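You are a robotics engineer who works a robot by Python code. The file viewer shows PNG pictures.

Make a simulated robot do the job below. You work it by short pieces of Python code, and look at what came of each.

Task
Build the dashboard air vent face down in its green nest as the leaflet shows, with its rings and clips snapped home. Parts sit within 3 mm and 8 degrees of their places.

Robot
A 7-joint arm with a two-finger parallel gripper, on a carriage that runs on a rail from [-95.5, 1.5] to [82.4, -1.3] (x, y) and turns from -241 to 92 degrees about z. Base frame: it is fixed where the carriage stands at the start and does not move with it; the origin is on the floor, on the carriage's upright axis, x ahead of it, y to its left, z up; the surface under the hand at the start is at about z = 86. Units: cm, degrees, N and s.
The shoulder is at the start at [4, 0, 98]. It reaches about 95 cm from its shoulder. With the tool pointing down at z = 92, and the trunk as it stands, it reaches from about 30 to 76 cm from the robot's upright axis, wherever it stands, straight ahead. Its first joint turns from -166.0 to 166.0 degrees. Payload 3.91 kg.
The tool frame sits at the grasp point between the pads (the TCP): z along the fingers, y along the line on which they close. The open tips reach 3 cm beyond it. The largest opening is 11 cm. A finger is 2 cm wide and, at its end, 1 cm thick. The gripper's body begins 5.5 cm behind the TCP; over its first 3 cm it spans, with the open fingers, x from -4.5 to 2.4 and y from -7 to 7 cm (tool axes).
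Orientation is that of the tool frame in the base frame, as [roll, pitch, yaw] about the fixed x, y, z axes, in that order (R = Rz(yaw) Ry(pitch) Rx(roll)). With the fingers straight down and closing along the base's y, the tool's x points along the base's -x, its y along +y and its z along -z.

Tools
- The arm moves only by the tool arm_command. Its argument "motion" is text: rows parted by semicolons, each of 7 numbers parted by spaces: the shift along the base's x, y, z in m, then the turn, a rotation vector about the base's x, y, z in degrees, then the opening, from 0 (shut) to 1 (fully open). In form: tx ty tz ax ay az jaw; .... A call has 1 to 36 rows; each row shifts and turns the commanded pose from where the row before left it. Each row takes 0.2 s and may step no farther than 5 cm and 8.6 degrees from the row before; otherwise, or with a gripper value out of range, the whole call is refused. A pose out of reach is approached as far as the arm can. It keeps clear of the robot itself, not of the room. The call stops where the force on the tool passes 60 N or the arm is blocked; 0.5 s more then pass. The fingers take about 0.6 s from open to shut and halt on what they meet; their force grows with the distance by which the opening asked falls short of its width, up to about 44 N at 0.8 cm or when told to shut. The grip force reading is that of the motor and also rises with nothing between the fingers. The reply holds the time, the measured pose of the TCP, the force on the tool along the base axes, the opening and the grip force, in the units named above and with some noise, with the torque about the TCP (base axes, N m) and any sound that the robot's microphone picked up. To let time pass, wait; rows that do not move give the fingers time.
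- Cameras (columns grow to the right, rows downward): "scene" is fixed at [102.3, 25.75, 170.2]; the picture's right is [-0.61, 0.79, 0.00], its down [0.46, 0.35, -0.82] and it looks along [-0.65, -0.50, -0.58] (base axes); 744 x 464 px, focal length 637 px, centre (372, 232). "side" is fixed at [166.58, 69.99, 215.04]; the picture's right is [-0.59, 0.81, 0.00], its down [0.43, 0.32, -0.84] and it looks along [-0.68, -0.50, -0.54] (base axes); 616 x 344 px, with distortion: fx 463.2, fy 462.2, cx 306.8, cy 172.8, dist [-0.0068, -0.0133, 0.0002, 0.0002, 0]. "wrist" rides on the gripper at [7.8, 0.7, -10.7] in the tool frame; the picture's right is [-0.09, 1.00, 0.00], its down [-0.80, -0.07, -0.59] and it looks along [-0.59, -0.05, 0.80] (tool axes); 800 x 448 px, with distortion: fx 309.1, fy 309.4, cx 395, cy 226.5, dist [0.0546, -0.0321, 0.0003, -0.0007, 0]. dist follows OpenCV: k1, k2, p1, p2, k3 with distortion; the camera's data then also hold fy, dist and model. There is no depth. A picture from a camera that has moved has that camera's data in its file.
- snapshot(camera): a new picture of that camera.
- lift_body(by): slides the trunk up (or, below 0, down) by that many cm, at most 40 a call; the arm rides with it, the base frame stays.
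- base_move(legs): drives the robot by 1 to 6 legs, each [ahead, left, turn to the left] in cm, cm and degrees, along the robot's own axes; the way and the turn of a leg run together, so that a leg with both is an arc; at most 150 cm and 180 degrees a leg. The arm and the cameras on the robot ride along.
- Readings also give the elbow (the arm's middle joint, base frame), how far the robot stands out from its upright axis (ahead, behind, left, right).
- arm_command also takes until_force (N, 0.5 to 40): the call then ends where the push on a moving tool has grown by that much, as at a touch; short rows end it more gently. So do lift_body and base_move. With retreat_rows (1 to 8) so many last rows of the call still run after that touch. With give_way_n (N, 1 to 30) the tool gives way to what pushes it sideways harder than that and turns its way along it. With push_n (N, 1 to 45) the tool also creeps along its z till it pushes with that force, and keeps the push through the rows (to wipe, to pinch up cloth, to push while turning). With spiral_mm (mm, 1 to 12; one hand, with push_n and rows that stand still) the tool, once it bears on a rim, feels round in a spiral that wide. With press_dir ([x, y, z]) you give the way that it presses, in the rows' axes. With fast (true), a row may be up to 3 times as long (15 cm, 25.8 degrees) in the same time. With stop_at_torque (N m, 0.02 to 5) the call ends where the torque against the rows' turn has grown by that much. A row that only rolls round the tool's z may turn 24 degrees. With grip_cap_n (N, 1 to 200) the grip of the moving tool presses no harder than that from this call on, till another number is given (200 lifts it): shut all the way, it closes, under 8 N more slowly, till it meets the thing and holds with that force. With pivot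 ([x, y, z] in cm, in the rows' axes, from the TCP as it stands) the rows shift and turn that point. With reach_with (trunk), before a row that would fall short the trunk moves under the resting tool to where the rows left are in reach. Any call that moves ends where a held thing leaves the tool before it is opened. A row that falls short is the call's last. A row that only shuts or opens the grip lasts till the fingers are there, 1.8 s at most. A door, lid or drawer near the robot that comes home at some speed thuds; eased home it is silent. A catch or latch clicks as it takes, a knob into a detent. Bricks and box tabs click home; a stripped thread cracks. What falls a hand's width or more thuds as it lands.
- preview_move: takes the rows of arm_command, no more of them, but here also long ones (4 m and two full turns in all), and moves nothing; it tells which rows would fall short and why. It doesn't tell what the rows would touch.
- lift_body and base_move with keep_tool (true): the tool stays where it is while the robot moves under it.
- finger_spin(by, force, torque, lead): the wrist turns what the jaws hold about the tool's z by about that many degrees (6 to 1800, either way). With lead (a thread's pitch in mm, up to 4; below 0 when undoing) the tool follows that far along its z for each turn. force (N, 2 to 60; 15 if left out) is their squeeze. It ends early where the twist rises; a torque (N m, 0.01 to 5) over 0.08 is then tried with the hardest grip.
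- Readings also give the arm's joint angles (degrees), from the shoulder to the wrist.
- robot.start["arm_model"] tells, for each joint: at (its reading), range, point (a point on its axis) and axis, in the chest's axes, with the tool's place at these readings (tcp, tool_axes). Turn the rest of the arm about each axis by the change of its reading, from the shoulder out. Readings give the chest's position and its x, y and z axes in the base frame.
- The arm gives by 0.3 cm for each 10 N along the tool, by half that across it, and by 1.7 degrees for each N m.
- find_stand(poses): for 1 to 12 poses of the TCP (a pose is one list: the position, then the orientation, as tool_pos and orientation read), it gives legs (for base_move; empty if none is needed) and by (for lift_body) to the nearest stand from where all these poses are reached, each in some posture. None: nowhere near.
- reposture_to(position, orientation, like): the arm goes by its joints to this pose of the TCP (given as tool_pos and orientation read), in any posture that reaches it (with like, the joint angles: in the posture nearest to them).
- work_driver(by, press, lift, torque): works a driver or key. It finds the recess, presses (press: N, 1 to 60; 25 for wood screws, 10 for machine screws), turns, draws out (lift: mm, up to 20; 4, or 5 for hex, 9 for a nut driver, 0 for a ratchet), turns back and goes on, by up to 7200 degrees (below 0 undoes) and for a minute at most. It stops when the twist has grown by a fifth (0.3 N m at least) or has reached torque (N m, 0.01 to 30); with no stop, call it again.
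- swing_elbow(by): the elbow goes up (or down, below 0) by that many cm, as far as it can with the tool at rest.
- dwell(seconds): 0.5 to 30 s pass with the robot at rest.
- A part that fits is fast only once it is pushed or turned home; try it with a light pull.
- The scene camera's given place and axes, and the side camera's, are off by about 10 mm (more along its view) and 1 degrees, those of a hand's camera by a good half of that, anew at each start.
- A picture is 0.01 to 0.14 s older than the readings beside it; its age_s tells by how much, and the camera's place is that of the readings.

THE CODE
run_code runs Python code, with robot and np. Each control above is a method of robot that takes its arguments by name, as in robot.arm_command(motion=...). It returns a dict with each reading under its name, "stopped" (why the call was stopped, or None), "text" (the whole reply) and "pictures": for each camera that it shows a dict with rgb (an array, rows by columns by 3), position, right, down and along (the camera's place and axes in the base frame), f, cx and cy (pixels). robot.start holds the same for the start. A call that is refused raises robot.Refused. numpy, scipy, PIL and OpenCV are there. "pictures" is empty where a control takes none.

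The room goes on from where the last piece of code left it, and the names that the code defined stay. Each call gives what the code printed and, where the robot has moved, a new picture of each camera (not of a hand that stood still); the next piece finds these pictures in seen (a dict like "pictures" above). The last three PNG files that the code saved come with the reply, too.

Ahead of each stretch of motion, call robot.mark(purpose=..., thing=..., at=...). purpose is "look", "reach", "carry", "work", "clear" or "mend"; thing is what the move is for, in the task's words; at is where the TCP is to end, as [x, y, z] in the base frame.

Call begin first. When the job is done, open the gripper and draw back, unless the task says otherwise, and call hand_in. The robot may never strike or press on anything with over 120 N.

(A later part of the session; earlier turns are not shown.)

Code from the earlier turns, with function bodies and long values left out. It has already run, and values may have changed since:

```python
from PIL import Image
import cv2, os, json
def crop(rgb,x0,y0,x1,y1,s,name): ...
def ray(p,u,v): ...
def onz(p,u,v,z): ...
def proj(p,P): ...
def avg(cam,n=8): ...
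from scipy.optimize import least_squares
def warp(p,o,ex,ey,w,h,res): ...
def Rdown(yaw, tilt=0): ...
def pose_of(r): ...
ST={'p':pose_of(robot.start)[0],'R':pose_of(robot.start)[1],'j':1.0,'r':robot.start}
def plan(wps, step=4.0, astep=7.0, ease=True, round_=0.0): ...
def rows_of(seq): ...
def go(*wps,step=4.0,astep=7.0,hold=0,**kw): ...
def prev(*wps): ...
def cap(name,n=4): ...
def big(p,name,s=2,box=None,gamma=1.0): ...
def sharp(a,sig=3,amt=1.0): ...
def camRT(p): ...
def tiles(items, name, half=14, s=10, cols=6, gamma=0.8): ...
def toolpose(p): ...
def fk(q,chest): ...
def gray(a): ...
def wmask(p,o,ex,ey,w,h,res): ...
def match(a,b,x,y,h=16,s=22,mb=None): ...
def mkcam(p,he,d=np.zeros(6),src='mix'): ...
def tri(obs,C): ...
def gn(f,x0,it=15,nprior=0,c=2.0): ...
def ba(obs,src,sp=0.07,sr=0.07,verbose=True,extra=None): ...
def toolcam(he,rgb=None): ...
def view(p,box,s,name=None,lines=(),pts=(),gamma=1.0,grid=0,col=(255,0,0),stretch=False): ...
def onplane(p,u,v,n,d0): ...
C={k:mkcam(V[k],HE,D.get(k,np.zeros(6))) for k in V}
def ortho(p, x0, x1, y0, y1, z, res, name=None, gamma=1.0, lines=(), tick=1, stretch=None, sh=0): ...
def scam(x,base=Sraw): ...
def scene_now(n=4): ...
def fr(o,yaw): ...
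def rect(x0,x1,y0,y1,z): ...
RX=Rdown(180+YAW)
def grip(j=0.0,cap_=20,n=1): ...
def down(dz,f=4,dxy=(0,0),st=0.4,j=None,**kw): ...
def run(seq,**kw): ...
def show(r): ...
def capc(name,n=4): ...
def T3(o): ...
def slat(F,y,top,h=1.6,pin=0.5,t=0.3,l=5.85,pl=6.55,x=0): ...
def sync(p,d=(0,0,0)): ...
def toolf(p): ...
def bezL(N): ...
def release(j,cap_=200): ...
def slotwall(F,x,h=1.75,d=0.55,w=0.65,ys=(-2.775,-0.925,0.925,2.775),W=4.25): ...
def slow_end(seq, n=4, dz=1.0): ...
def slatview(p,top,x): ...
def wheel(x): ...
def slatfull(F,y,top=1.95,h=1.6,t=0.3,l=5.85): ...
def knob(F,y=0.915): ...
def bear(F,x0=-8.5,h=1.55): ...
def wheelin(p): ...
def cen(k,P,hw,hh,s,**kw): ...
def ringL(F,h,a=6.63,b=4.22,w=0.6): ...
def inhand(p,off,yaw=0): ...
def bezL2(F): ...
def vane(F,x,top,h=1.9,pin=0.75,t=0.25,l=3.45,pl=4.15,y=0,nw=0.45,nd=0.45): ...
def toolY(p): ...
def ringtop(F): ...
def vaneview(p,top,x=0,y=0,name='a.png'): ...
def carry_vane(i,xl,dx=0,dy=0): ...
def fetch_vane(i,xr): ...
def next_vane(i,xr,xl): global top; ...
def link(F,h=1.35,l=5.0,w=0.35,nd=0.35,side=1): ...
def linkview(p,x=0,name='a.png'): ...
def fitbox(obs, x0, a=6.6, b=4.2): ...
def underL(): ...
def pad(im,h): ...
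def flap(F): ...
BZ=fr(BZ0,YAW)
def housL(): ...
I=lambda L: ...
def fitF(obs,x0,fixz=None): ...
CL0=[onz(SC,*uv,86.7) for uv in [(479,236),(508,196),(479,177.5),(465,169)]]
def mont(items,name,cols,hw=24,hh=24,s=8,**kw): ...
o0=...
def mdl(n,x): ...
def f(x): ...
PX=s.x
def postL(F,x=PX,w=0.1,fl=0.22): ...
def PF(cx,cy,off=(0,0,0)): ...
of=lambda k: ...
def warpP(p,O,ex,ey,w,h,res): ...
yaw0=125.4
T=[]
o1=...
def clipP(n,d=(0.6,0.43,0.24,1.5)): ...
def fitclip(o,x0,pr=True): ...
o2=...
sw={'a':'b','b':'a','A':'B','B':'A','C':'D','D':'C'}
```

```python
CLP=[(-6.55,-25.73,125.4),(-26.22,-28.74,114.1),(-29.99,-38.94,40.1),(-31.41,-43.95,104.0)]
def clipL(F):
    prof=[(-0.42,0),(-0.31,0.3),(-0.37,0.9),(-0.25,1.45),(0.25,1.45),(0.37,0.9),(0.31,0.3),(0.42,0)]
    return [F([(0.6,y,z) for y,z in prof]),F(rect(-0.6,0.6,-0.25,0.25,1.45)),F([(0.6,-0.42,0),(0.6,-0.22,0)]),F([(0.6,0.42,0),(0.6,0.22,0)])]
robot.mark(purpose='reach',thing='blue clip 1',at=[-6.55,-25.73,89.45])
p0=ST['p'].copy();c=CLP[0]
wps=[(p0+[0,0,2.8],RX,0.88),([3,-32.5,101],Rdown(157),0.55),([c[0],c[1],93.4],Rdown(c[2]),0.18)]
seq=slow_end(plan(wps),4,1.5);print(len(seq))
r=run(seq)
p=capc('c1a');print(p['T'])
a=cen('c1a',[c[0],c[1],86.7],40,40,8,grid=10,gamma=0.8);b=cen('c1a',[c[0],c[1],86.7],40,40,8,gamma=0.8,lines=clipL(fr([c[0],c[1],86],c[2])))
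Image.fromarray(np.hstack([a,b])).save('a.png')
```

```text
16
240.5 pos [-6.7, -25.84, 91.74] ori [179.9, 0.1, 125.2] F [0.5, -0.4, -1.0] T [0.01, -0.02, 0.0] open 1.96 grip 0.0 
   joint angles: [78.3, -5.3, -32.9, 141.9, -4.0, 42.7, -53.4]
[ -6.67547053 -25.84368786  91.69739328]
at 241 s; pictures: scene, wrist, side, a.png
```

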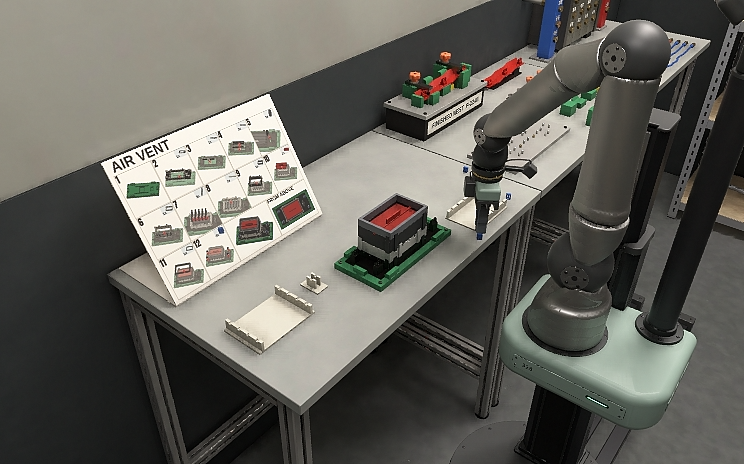

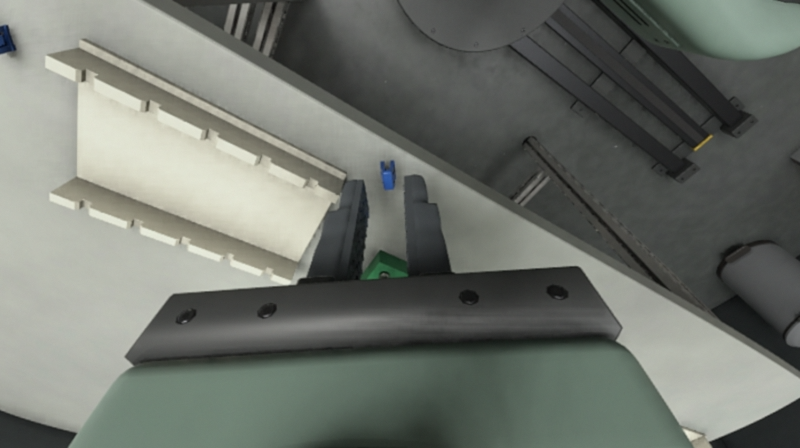

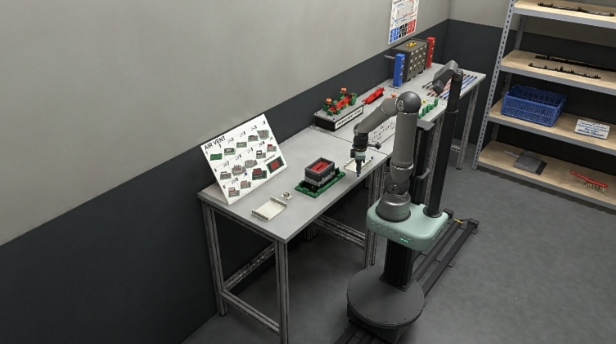

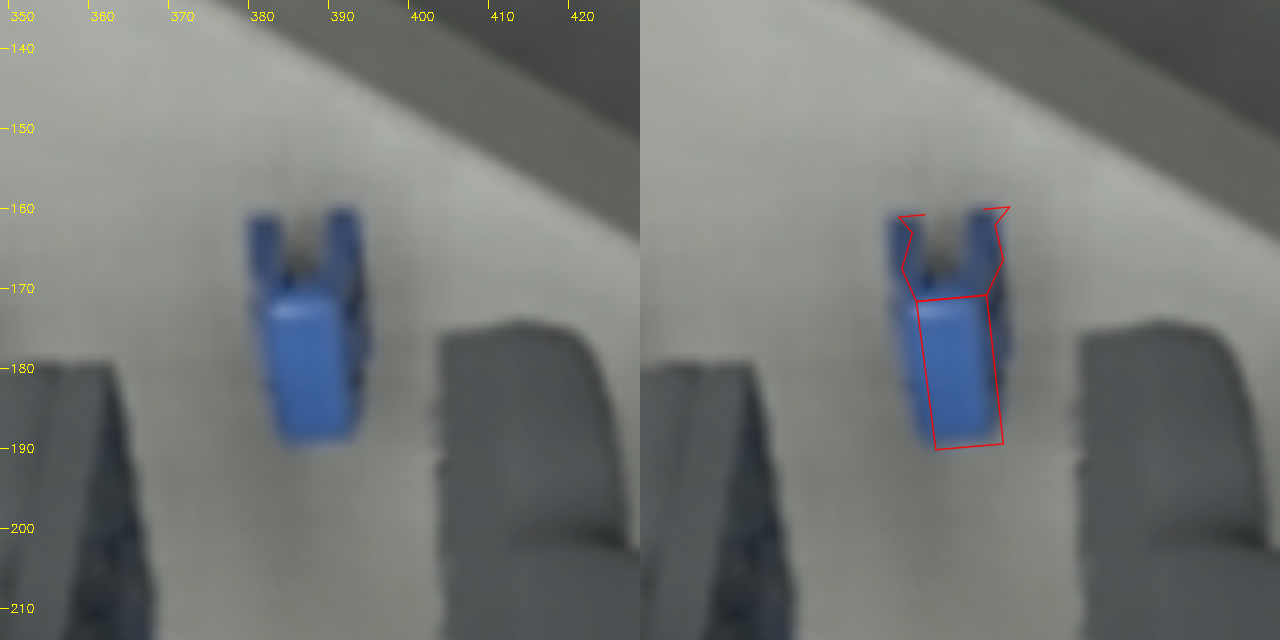

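```python
seq=slow_end(plan([([-6.56,-25.73,90.5],Rdown(125.4),0.15)],step=1.2),3,0.95)
r=run(seq)
r=grip(0.0,20)
p=capc('c1b',6);print(p['T'])
def ih(p,dx=0,dy=0,dz=None):
    return inhand(p,[dx,dy,dz])
def toolF(p):return lambda L:p['TR'].apply(np.array(L,float)*[1,-1,-1])+p['T']   # x to the camera, z up
def clipH(p,off):
    F=toolF(p);return lambda L:F(np.array(L,float)+off)
off=[0,0,86-p['T'][2]]
a=cen('c1b',clipH(p,off)([0,0,0.7]),40,40,8,grid=10,gamma=0.7);b=cen('c1b',clipH(p,off)([0,0,0.7]),40,40,8,gamma=0.7,lines=clipL(clipH(p,off)))
Image.fromarray(np.hstack([a,b])).save('a.png')
```

```text
241.9 pos [-6.44, -25.83, 89.54] ori [179.9, 0.1, 125.2] F [-0.2, 0.5, 0.5] T [0.01, -0.02, -0.02] open 1.64 grip 0.1 
   joint angles: [78.1, -1.9, -33.8, 143.6, -1.4, 38.1, -56.0]
242.6 pos [-6.44, -25.82, 89.53] ori [179.9, 0.1, 125.2] F [0.5, 0.2, 0.4] T [-0.02, 0.01, 0.0] open 0.76 grip 24.4 
   mean force: [0.22, -0.01, -0.14] | joint angles: [78.1, -1.9, -33.8, 143.6, -1.4, 38.1, -56.0]
[ -6.50317952 -25.82840387  89.55367575]
at 243 s; pictures: scene, wrist, side, a.png
```

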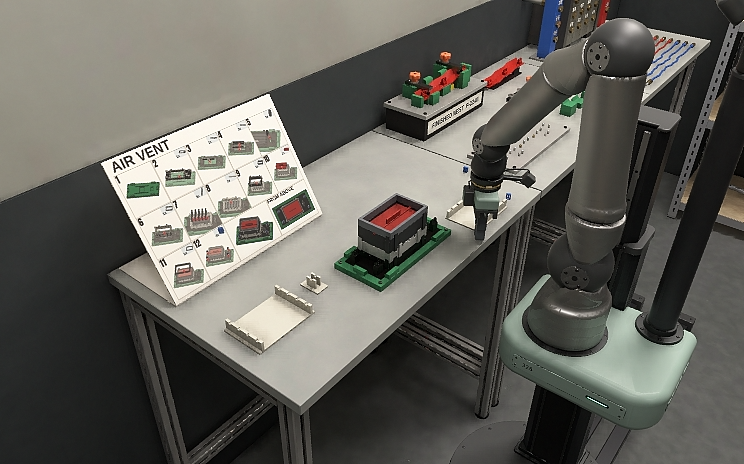

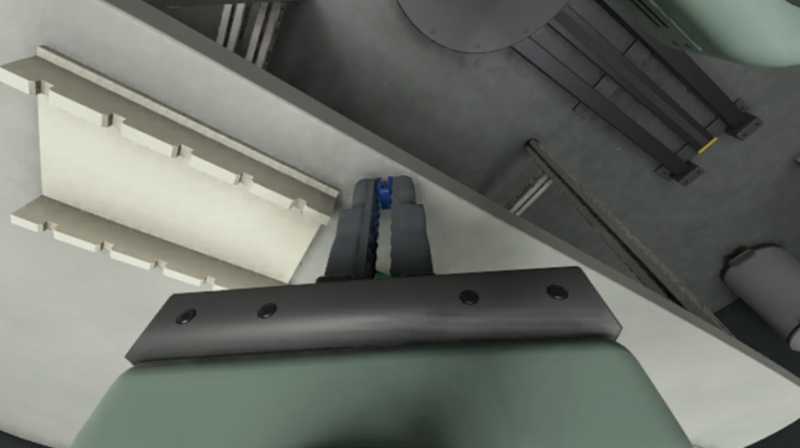

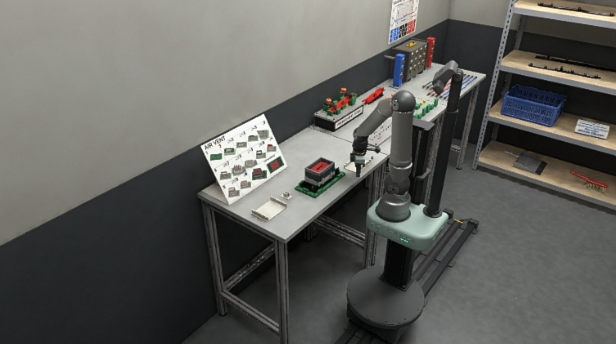

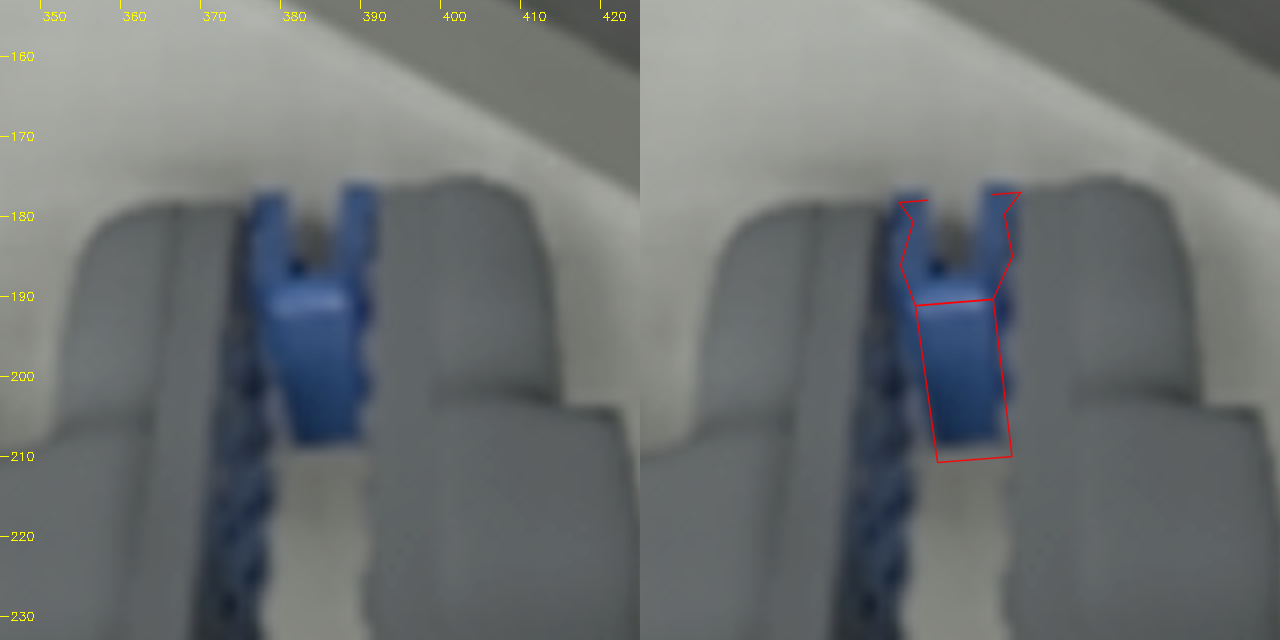

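```python
OFF1=np.array([0.08,0.0,86-p['T'][2]])
Pp=BZ([-11.08,3.03,3.2]);print(Pp)
robot.mark(purpose='carry',thing='blue clip 1',at=[Pp[0]+0.08,Pp[1],93.2])
p0=ST['p'].copy()
wps=[(p0+[0,0,2.6],Rdown(125.4),0),([-4.5,-29,95.6],Rdown(147),0),([Pp[0]+0.08,Pp[1],95.9],RX,0)]
seq=slow_end(plan(wps),4,1.3);print(len(seq))
r=run(seq)
p=capc('c1c',8);print(p['T'])
def look(k,cx,cy,off,name='a.png',poff=(0,0,0)):
    p=C[k];F=clipH(p,off);c=PF(cx,cy)([0,0,3.0])
    a=cen(k,c,36,40,8,grid=10,gamma=0.6,stretch=(0,170))
    b=cen(k,c,36,40,8,gamma=0.6,stretch=(0,170),lines=clipL(F)+postL(PF(cx,cy,poff))+[PF(cx,cy,poff)(rect(-PX[0],PX[0],-PX[1],PX[1],PX[5]))])
    Image.fromarray(np.hstack([a,b])).save(name)
    print('clip',F([0,0,0]).round(2),'post',PF(cx,cy,poff)([0,0,3.2]).round(2))
look('c1c',-11.08,3.03,OFF1)
```

```text
[ -1.13383144 -34.67596434  90.6       ]
16
246.2 pos [-1.13, -34.7, 94.5] ori [179.9, 0.2, 179.1] F [0.0, 0.9, 0.3] T [-0.03, -0.01, 0.0] open 0.76 grip 24.5 
   joint angles: [68.2, 3.0, -31.0, 128.4, 2.3, 49.1, -99.8]
[ -1.14186155 -34.70961262  94.4832211 ]
clip [ -1.21 -34.7   90.93] post [ -1.13 -34.68  90.6 ]
at 246 s; pictures: scene, wrist, side, a.png
```

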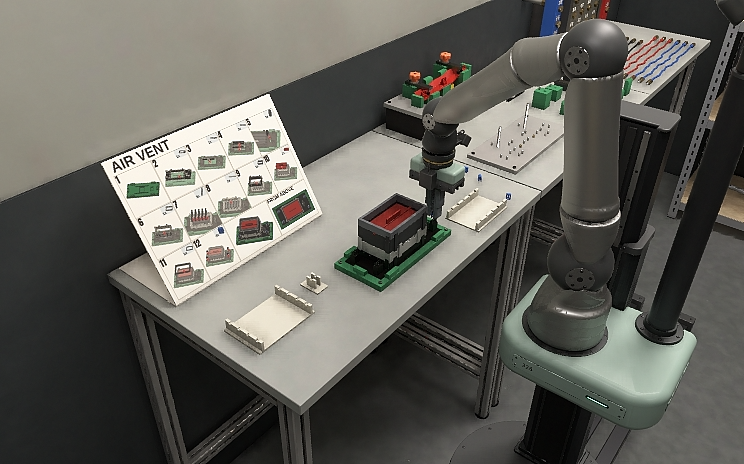

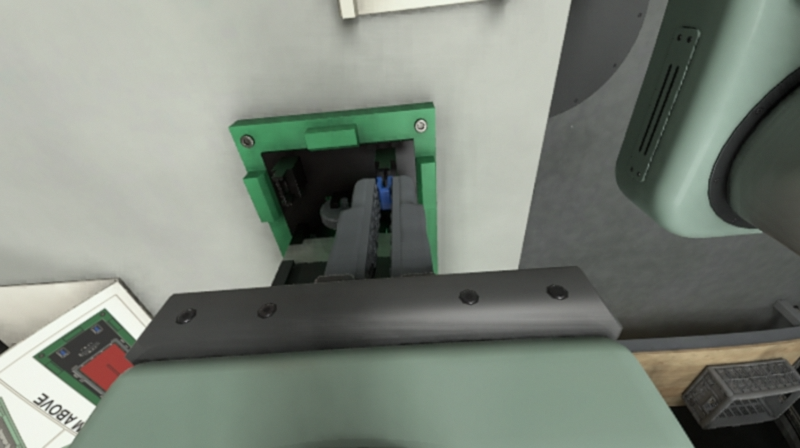

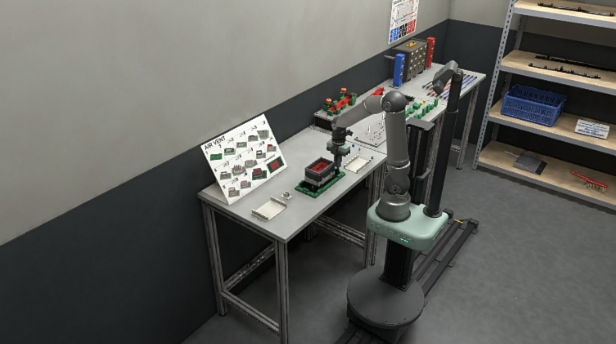

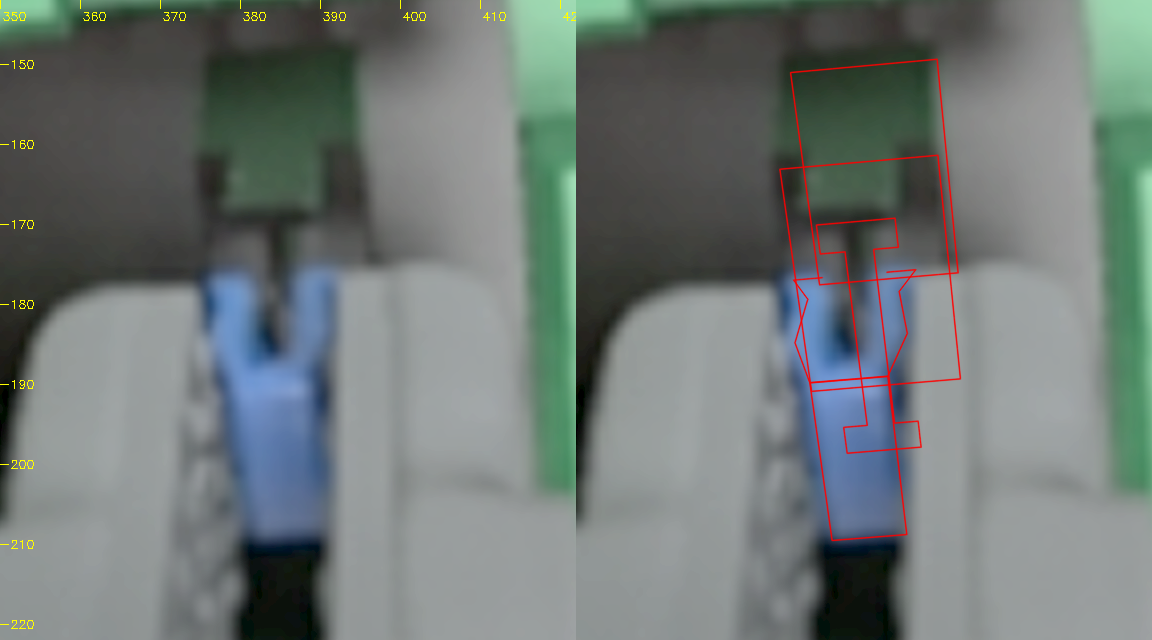

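```python
r=down(1.65,3.5,(-0.08,-0.04),st=0.13)
p=capc('c1d',6);print(p['T'],ST['p'])
look('c1d',-11.08,3.03,OFF1,poff=(-0.08,-0.06,0))
```

```text
249.2 pos [-1.06, -34.77, 93.32] ori [179.9, 0.2, 179.1] F [0.0, 0.7, 0.4] T [0.0, 0.03, 0.04] open 0.76 grip 24.9 STOP
   joint angles: [68.5, 4.6, -31.0, 129.2, 3.5, 47.0, -100.9] | stopped in row 12: the force on the tool changed by as much as was asked; the commanded pose now lies on the r
[ -1.06998009 -34.77978157  93.24724364] [ -1.13383144 -34.71596434  93.32      ]
clip [ -1.14 -34.77  89.69] post [ -1.21 -34.74  90.6 ]
at 249 s; pictures: scene, wrist, side, a.png
```

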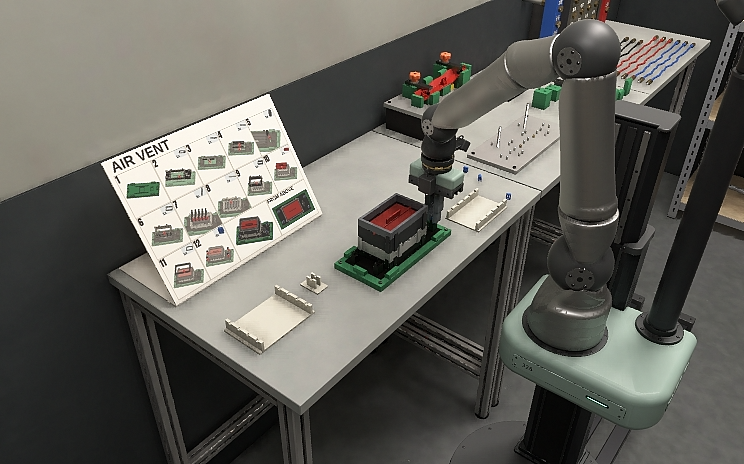

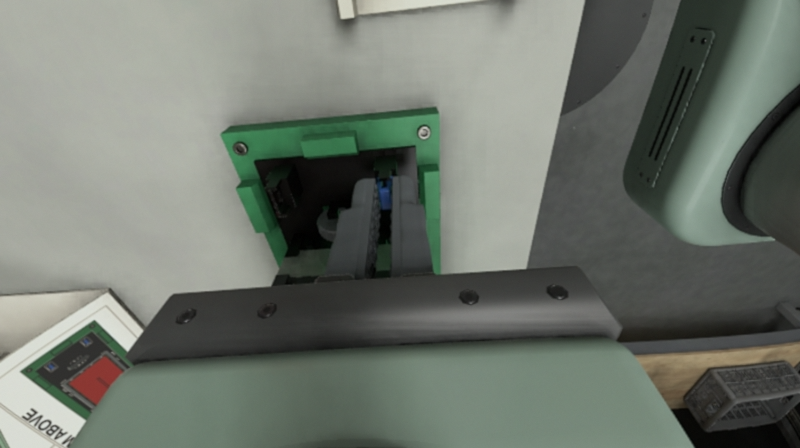

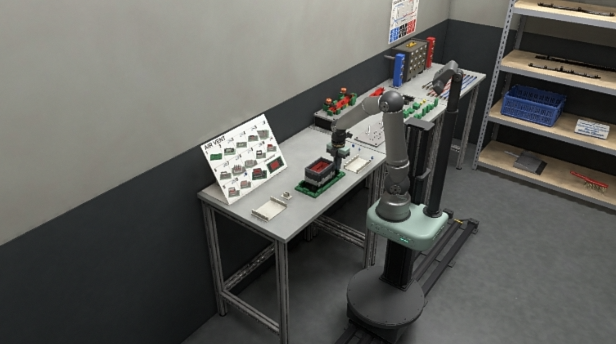

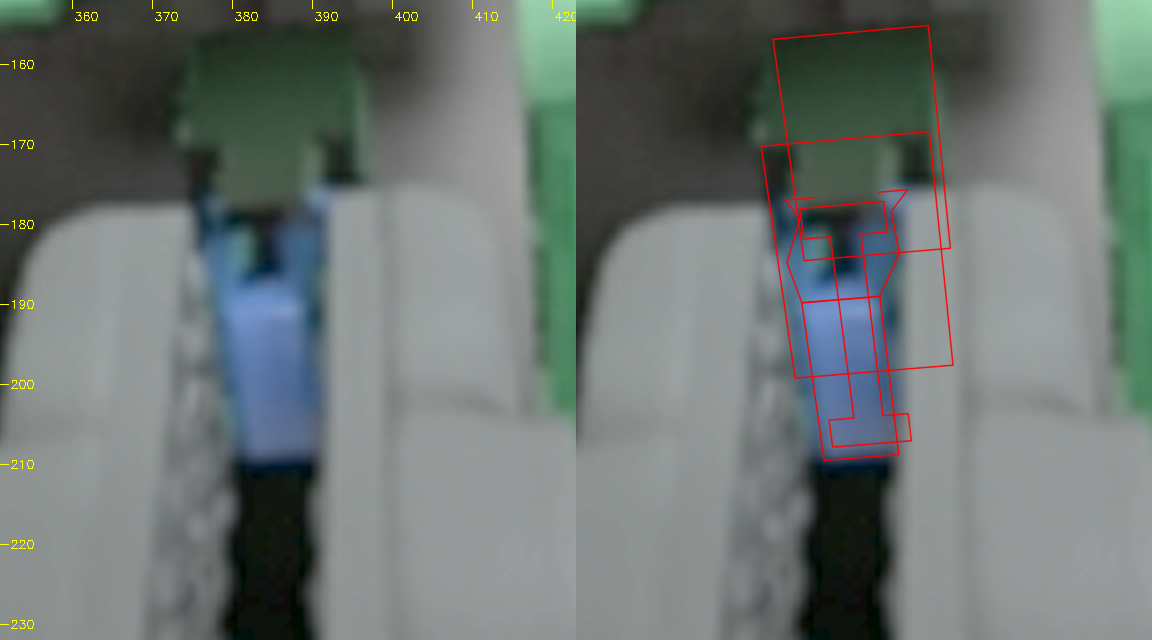

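```python
robot.mark(purpose='work',thing='blue clip 1',at=[-1.13,-34.72,93.1])
r=down(1.0,16,st=0.15)
print(r['text'][-300:])
p=capc('c1e',6);print(p['T'],ST['p'])
look('c1e',-11.08,3.03,OFF1,poff=(-0.05,-0.06,0))
```

```text
251.0 pos [-1.16, -34.94, 93.19] ori [-179.8, 0.3, 179.2] F [0.0, -0.2, 0.7] T [-0.03, 0.0, 0.03] open 0.76 grip 24.4 STOP
   joint angles: [68.5, 4.6, -31.1, 129.5, 3.6, 46.5, -101.2] | heard: snap | stopped in row 6: the force on the tool changed by as much as was asked; the commanded pose now lies on the ro
stands out: [103.6, 116.7, 22.0, 40.4]
chest position: [0.03, -0.02, 98.12]
chest axes: [[1.0, 0.0, 0.0], [0.0, 1.0, 0.0], [0.0, 0.0, 1.0]]
heard: snap
stopped in row 6: the force on the tool changed by as much as was asked; the commanded pose now lies on the row's line, as far along as the tool got
[ -1.17616591 -34.81790419  93.09295659] [ -1.13383144 -34.71596434  93.19      ]
clip [ -1.24 -34.83  89.54] post [ -1.18 -34.74  90.6 ]
at 251 s; pictures: scene, wrist, side, a.png
```

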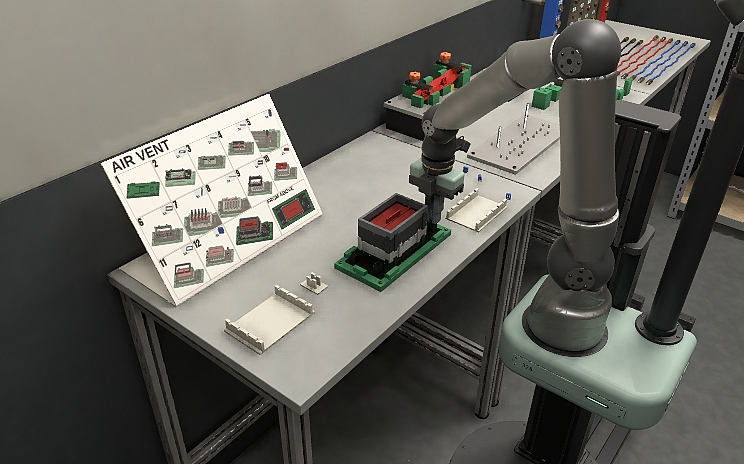

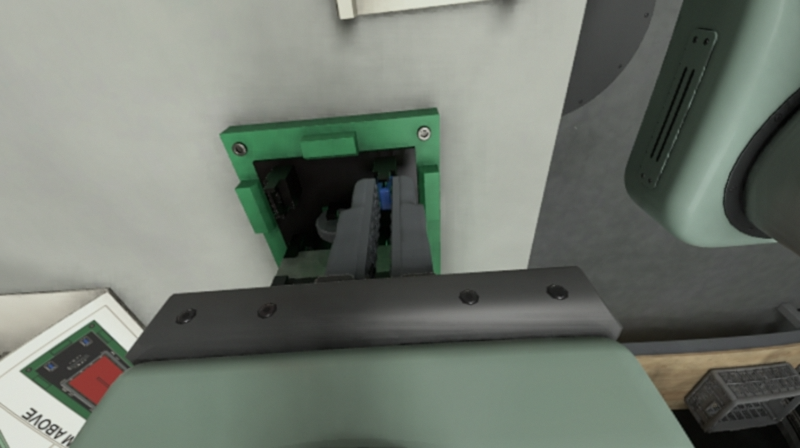

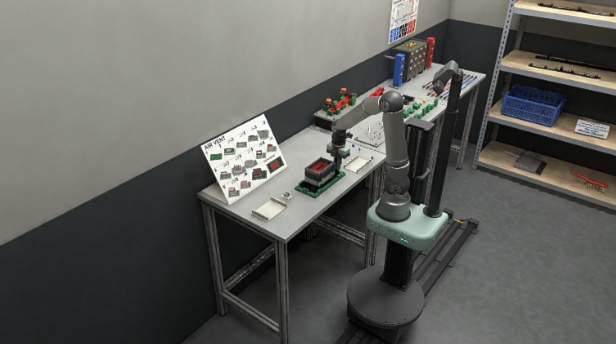

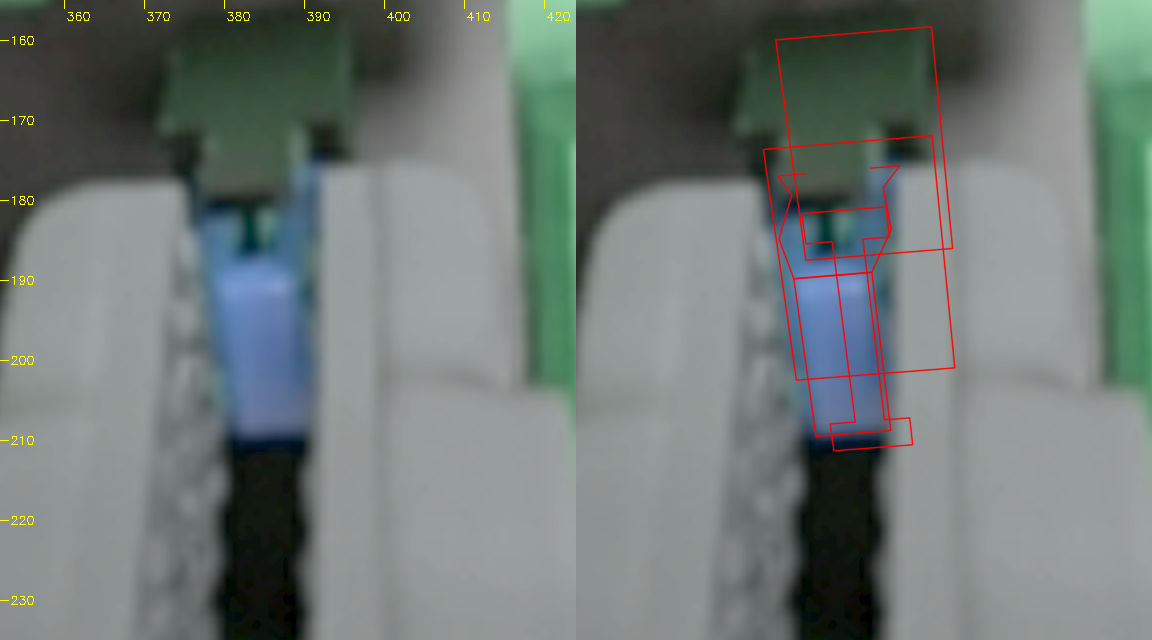

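```python
def pull(h=0.3):
    p0=ST['p'].copy()
    return run([(p0+[0,0,d],ST['R'],0.0) for d in (h*0.5,h,h,h,h)])
r=pull(0.3)
p=capc('c1f',6);print(p['T'])
ks=['c1e','c1f'];Image.fromarray(np.hstack([view(C[k],(330,115,450,225),5,None,gamma=0.6,grid=10) for k in ks])).save('a.png')
```

```text
252.0 pos [-1.06, -34.82, 93.21] ori [-179.9, 0.4, 179.1] F [2.3, -0.5, -3.4] T [-0.03, -0.09, -0.03] open 0.76 grip 24.4 
   mean force: [2.67, -0.93, -3.61] | joint angles: [68.5, 4.3, -31.1, 129.6, 3.6, 46.7, -101.2]
[ -1.11520986 -34.74280212  93.1292966 ]
at 252 s; pictures: scene, wrist, side, a.png
```

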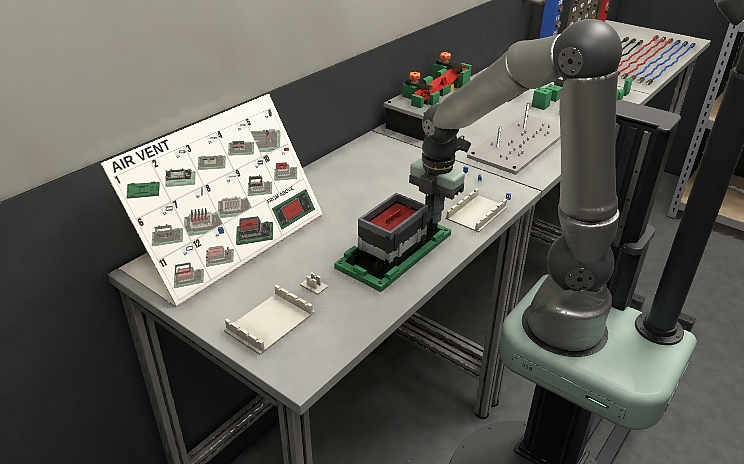

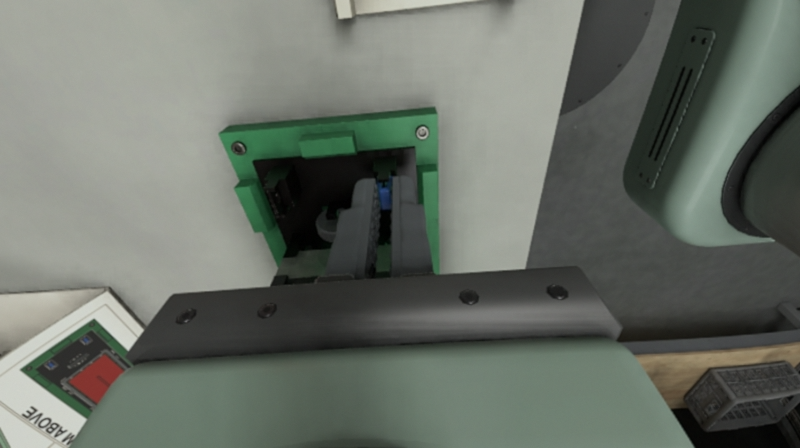

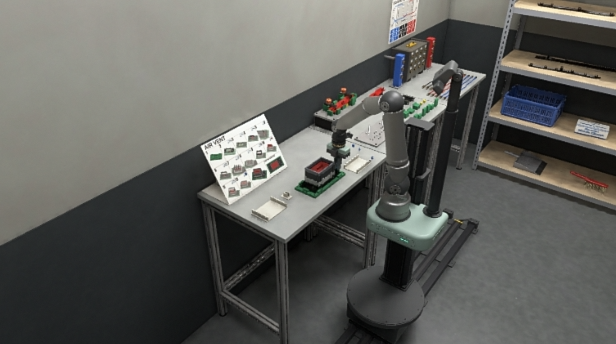

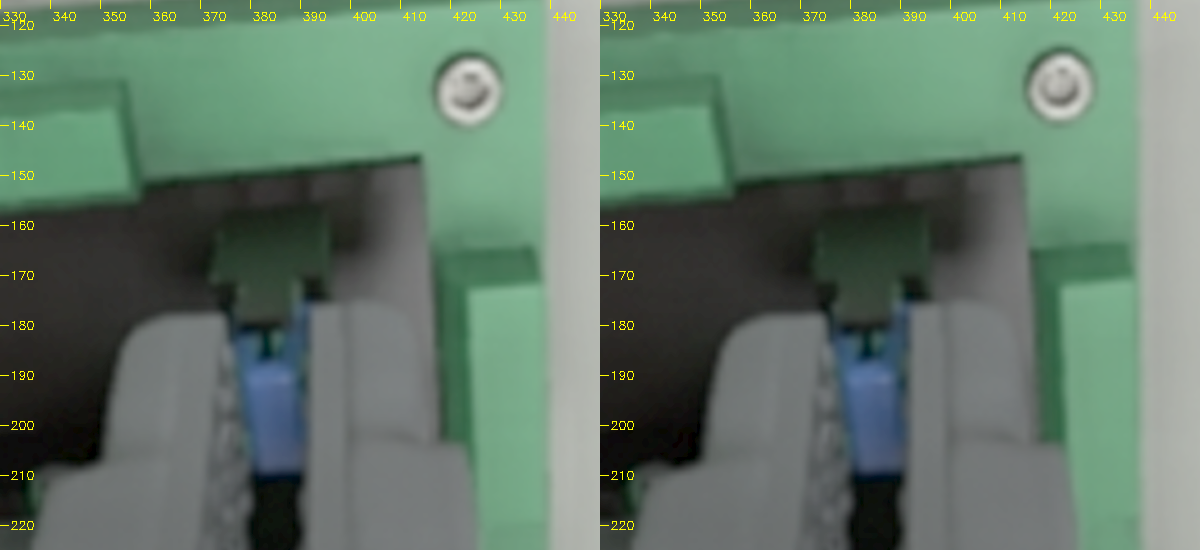

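```python
def to_clip(i,key,via,n):
    c=CLP[i];p0=ST['p'].copy()
    robot.mark(purpose='reach',thing='blue clip %d'%n,at=[c[0],c[1],89.55])
    wps=[(p0+[0,0,2.4],ST['R'],0.16)]+via+[([c[0],c[1],93.2],Rdown(c[2]),0.18)]
    seq=slow_end(plan(wps),4,1.4);print(len(seq))
    r=run(seq);p=capc(key,6);print(p['T'])
    a=cen(key,[c[0],c[1],86.7],30,30,10,grid=10,gamma=0.8);b=cen(key,[c[0],c[1],86.7],30,30,10,gamma=0.8,lines=clipL(fr([c[0],c[1],86],c[2])))
    Image.fromarray(np.hstack([a,b])).save('a.png')
robot.mark(purpose='clear',thing='blue clip 1',at=[-1.13,-34.72,95.8])
r=release(0.16)
to_clip(1,'c2a',[([-5,-33.8,96.3],Rdown(169),0.17)],2)
```

```text
253.4 pos [-1.12, -34.71, 93.18] ori [-179.8, 0.2, 179.0] F [-0.1, -0.5, -0.1] T [0.0, 0.03, 0.01] open 1.75 grip 0.1 
   mean force: [-0.09, -0.3, -0.35] | joint angles: [68.4, 4.5, -31.1, 129.6, 3.5, 46.5, -101.1]
17
257.3 pos [-26.13, -28.64, 91.79] ori [-179.8, -0.1, 113.8] F [0.0, 0.2, -0.1] T [-0.01, -0.01, 0.03] open 1.86 grip 0.0 
   joint angles: [94.3, 19.5, -48.9, 119.2, 19.2, 49.2, -88.3]
[-26.14281941 -28.66394458  91.73648007]
at 257 s; pictures: scene, wrist, side, a.png
```

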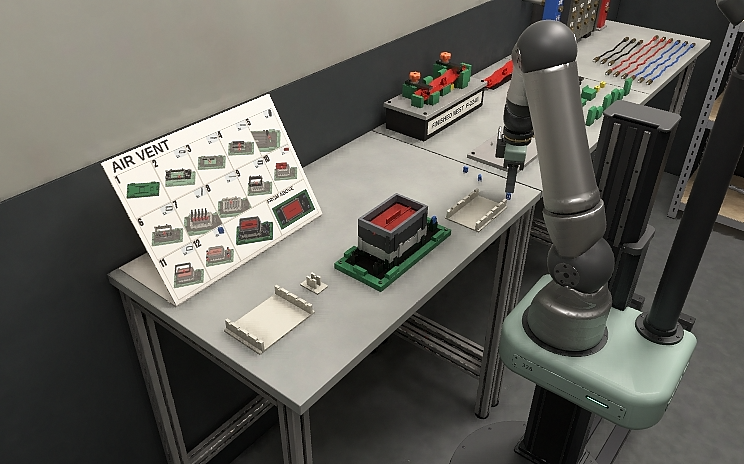

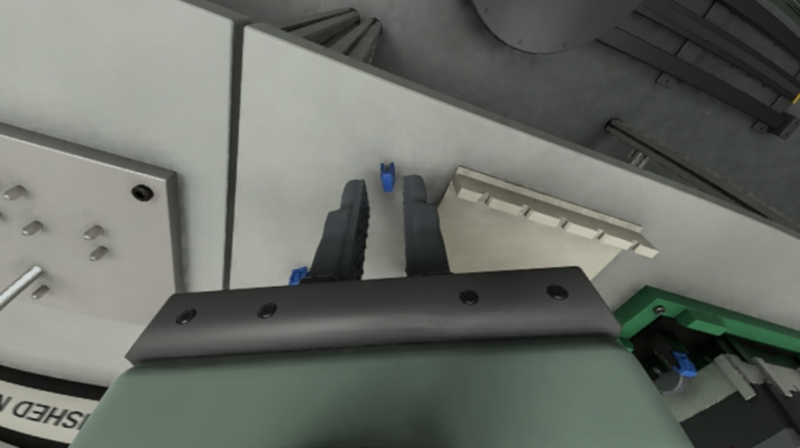

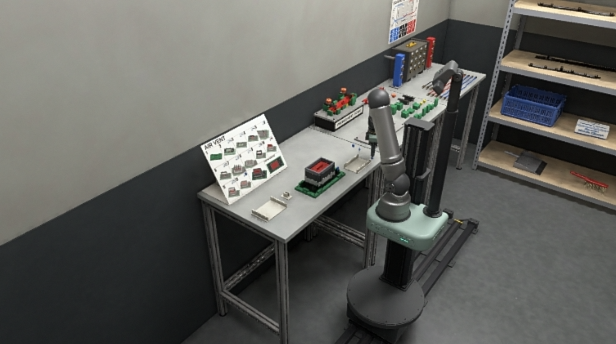

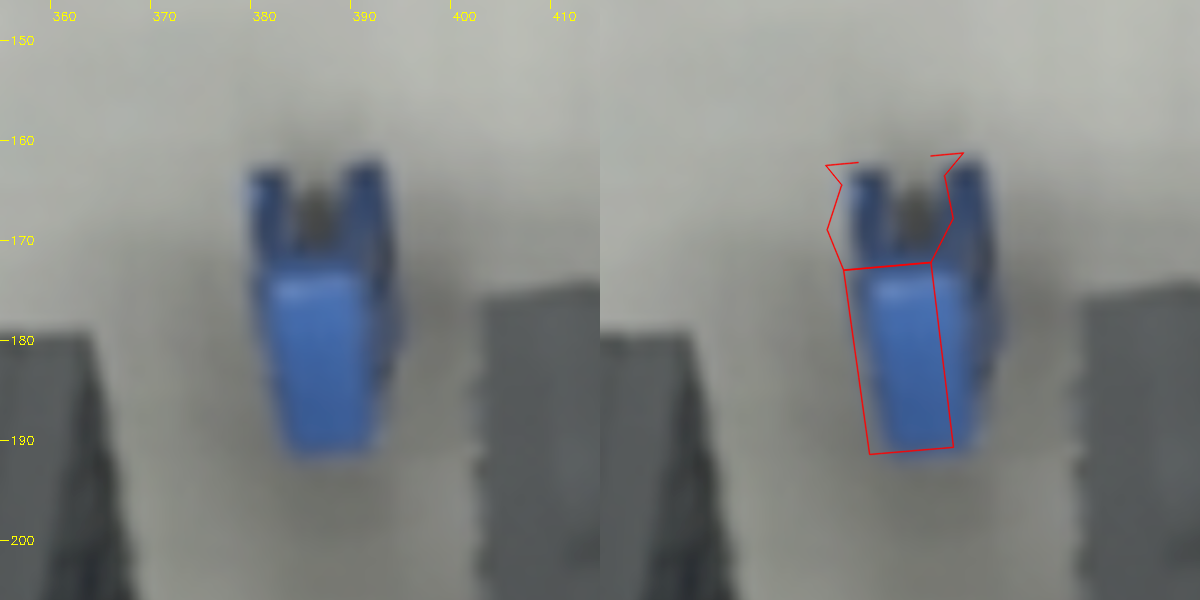

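```python
def pick_clip(x,y,h,key):
    seq=slow_end(plan([([x,y,90.5],Rdown(h),0.15)],step=1.2),3,0.95)
    r=run(seq);r=grip(0.0,20)
    p=capc(key,6);print(p['T'])
    off=np.array([0,0,86-p['T'][2]])
    a=cen(key,clipH(p,off)([0,0,0.7]),30,30,10,grid=10,gamma=0.7);b=cen(key,clipH(p,off)([0,0,0.7]),30,30,10,gamma=0.7,lines=clipL(clipH(p,off)))
    Image.fromarray(np.hstack([a,b])).save('a.png');return off
OFF2=pick_clip(-26.1,-28.74,114.1,'c2b')
k='c1c';c=PF(-11.08,-3.05)([0,0,2.5]);poff=(-0.08,-0.06,0)
a=cen(k,c,34,34,8,grid=10,gamma=0.6,stretch=(0,110));b=cen(k,c,34,34,8,gamma=0.6,stretch=(0,110),lines=postL(PF(-11.08,-3.05,poff))+[PF(-11.08,-3.05,poff)(rect(-PX[0],PX[0],-PX[1],PX[1],PX[5]))])
Image.fromarray(np.hstack([a,b])).save('b.png')
```

```text
258.7 pos [-25.89, -28.84, 89.46] ori [-179.8, -0.2, 113.9] F [-0.1, -0.3, 0.6] T [-0.02, 0.01, -0.02] open 1.66 grip 0.0 
   joint angles: [96.0, 21.9, -46.9, 120.5, 22.0, 46.2, -90.4]
259.7 pos [-25.88, -28.83, 89.46] ori [-179.8, -0.1, 113.9] F [0.1, -1.2, 0.6] T [0.03, 0.0, -0.01] open 0.79 grip 23.9 
   mean force: [-0.09, -0.03, -0.18] | joint angles: [96.0, 21.9, -46.9, 120.6, 22.0, 46.2, -90.4]
[-25.93926588 -28.81776222  89.43576566]
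at 260 s; pictures: scene, wrist, side, a.png, b.png
```

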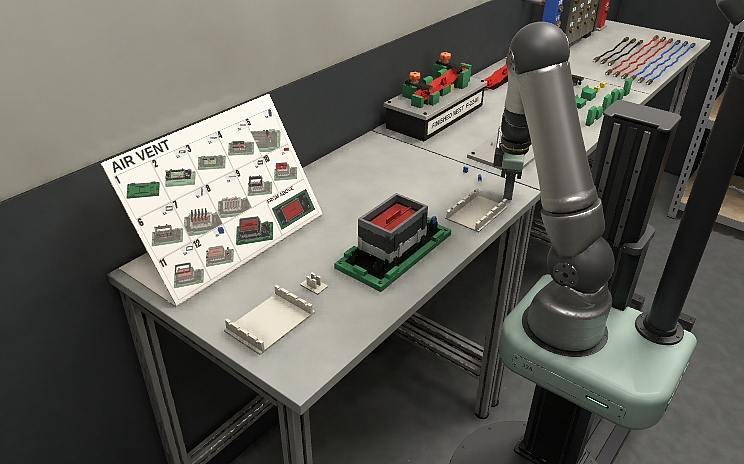

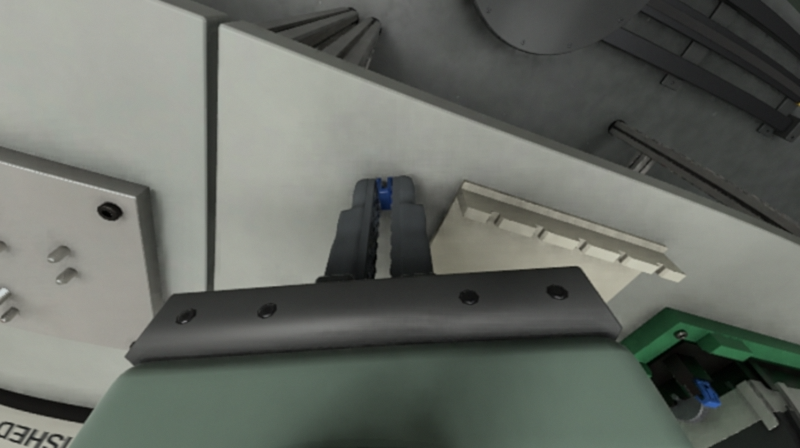

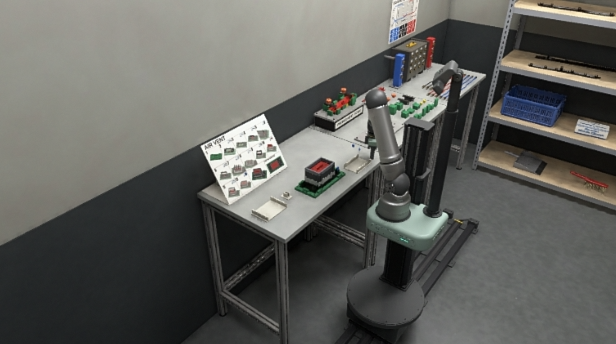

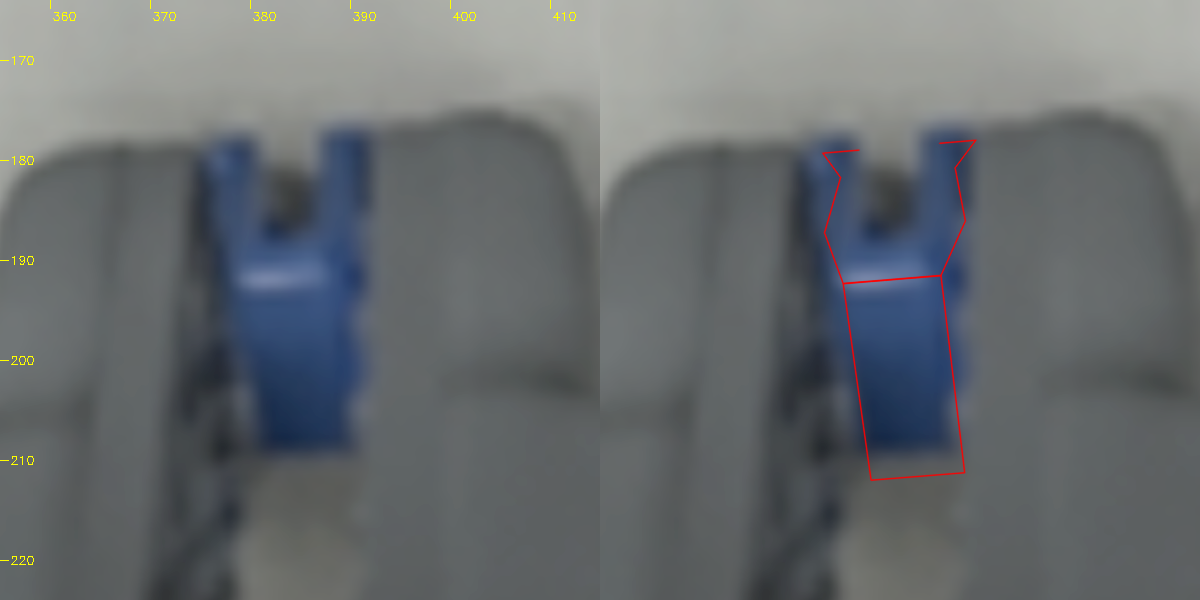

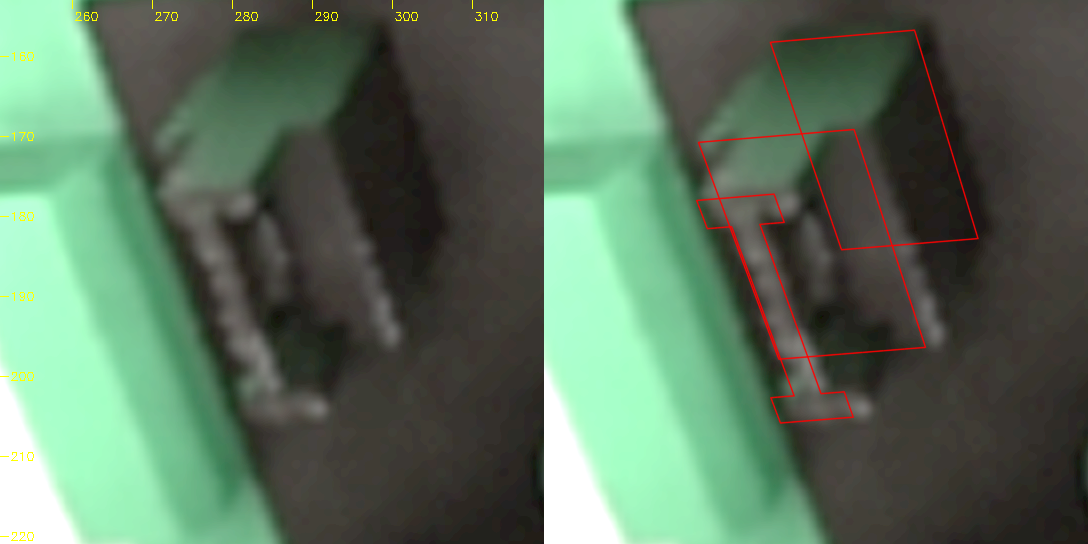

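```python
OFF2=np.array([0.11,0.02,-3.46]);OFF1[1]=0.02
robot.mark(purpose='carry',thing='blue clip 2',at=[-1.22,-40.75,93.1])
p0=ST['p'].copy()
wps=[(p0+[0,0,2.8],Rdown(114.1),0),([-21.5,-31,95.3],Rdown(127),0),([-1.22,-40.75,95.9],RX,0)]
seq=slow_end(plan(wps),5,1.35);print(len(seq))
r=run(seq)
p=capc('c2c',8);print(p['T'])
look('c2c',-11.08,-3.0,OFF2,poff=(-0.08,-0.06,0))
```

```text
17
263.4 pos [-1.19, -40.91, 94.62] ori [180.0, 0.1, 179.0] F [0.3, 1.0, 0.9] T [-0.02, 0.0, -0.04] open 0.79 grip 23.7 
   joint angles: [69.9, 12.0, -30.6, 118.2, 7.8, 51.6, -103.8]
[ -1.25852202 -40.84149876  94.54992176]
clip [ -1.36 -40.86  91.09] post [ -1.3  -40.77  90.6 ]
at 263 s; pictures: scene, wrist, side, a.png
```

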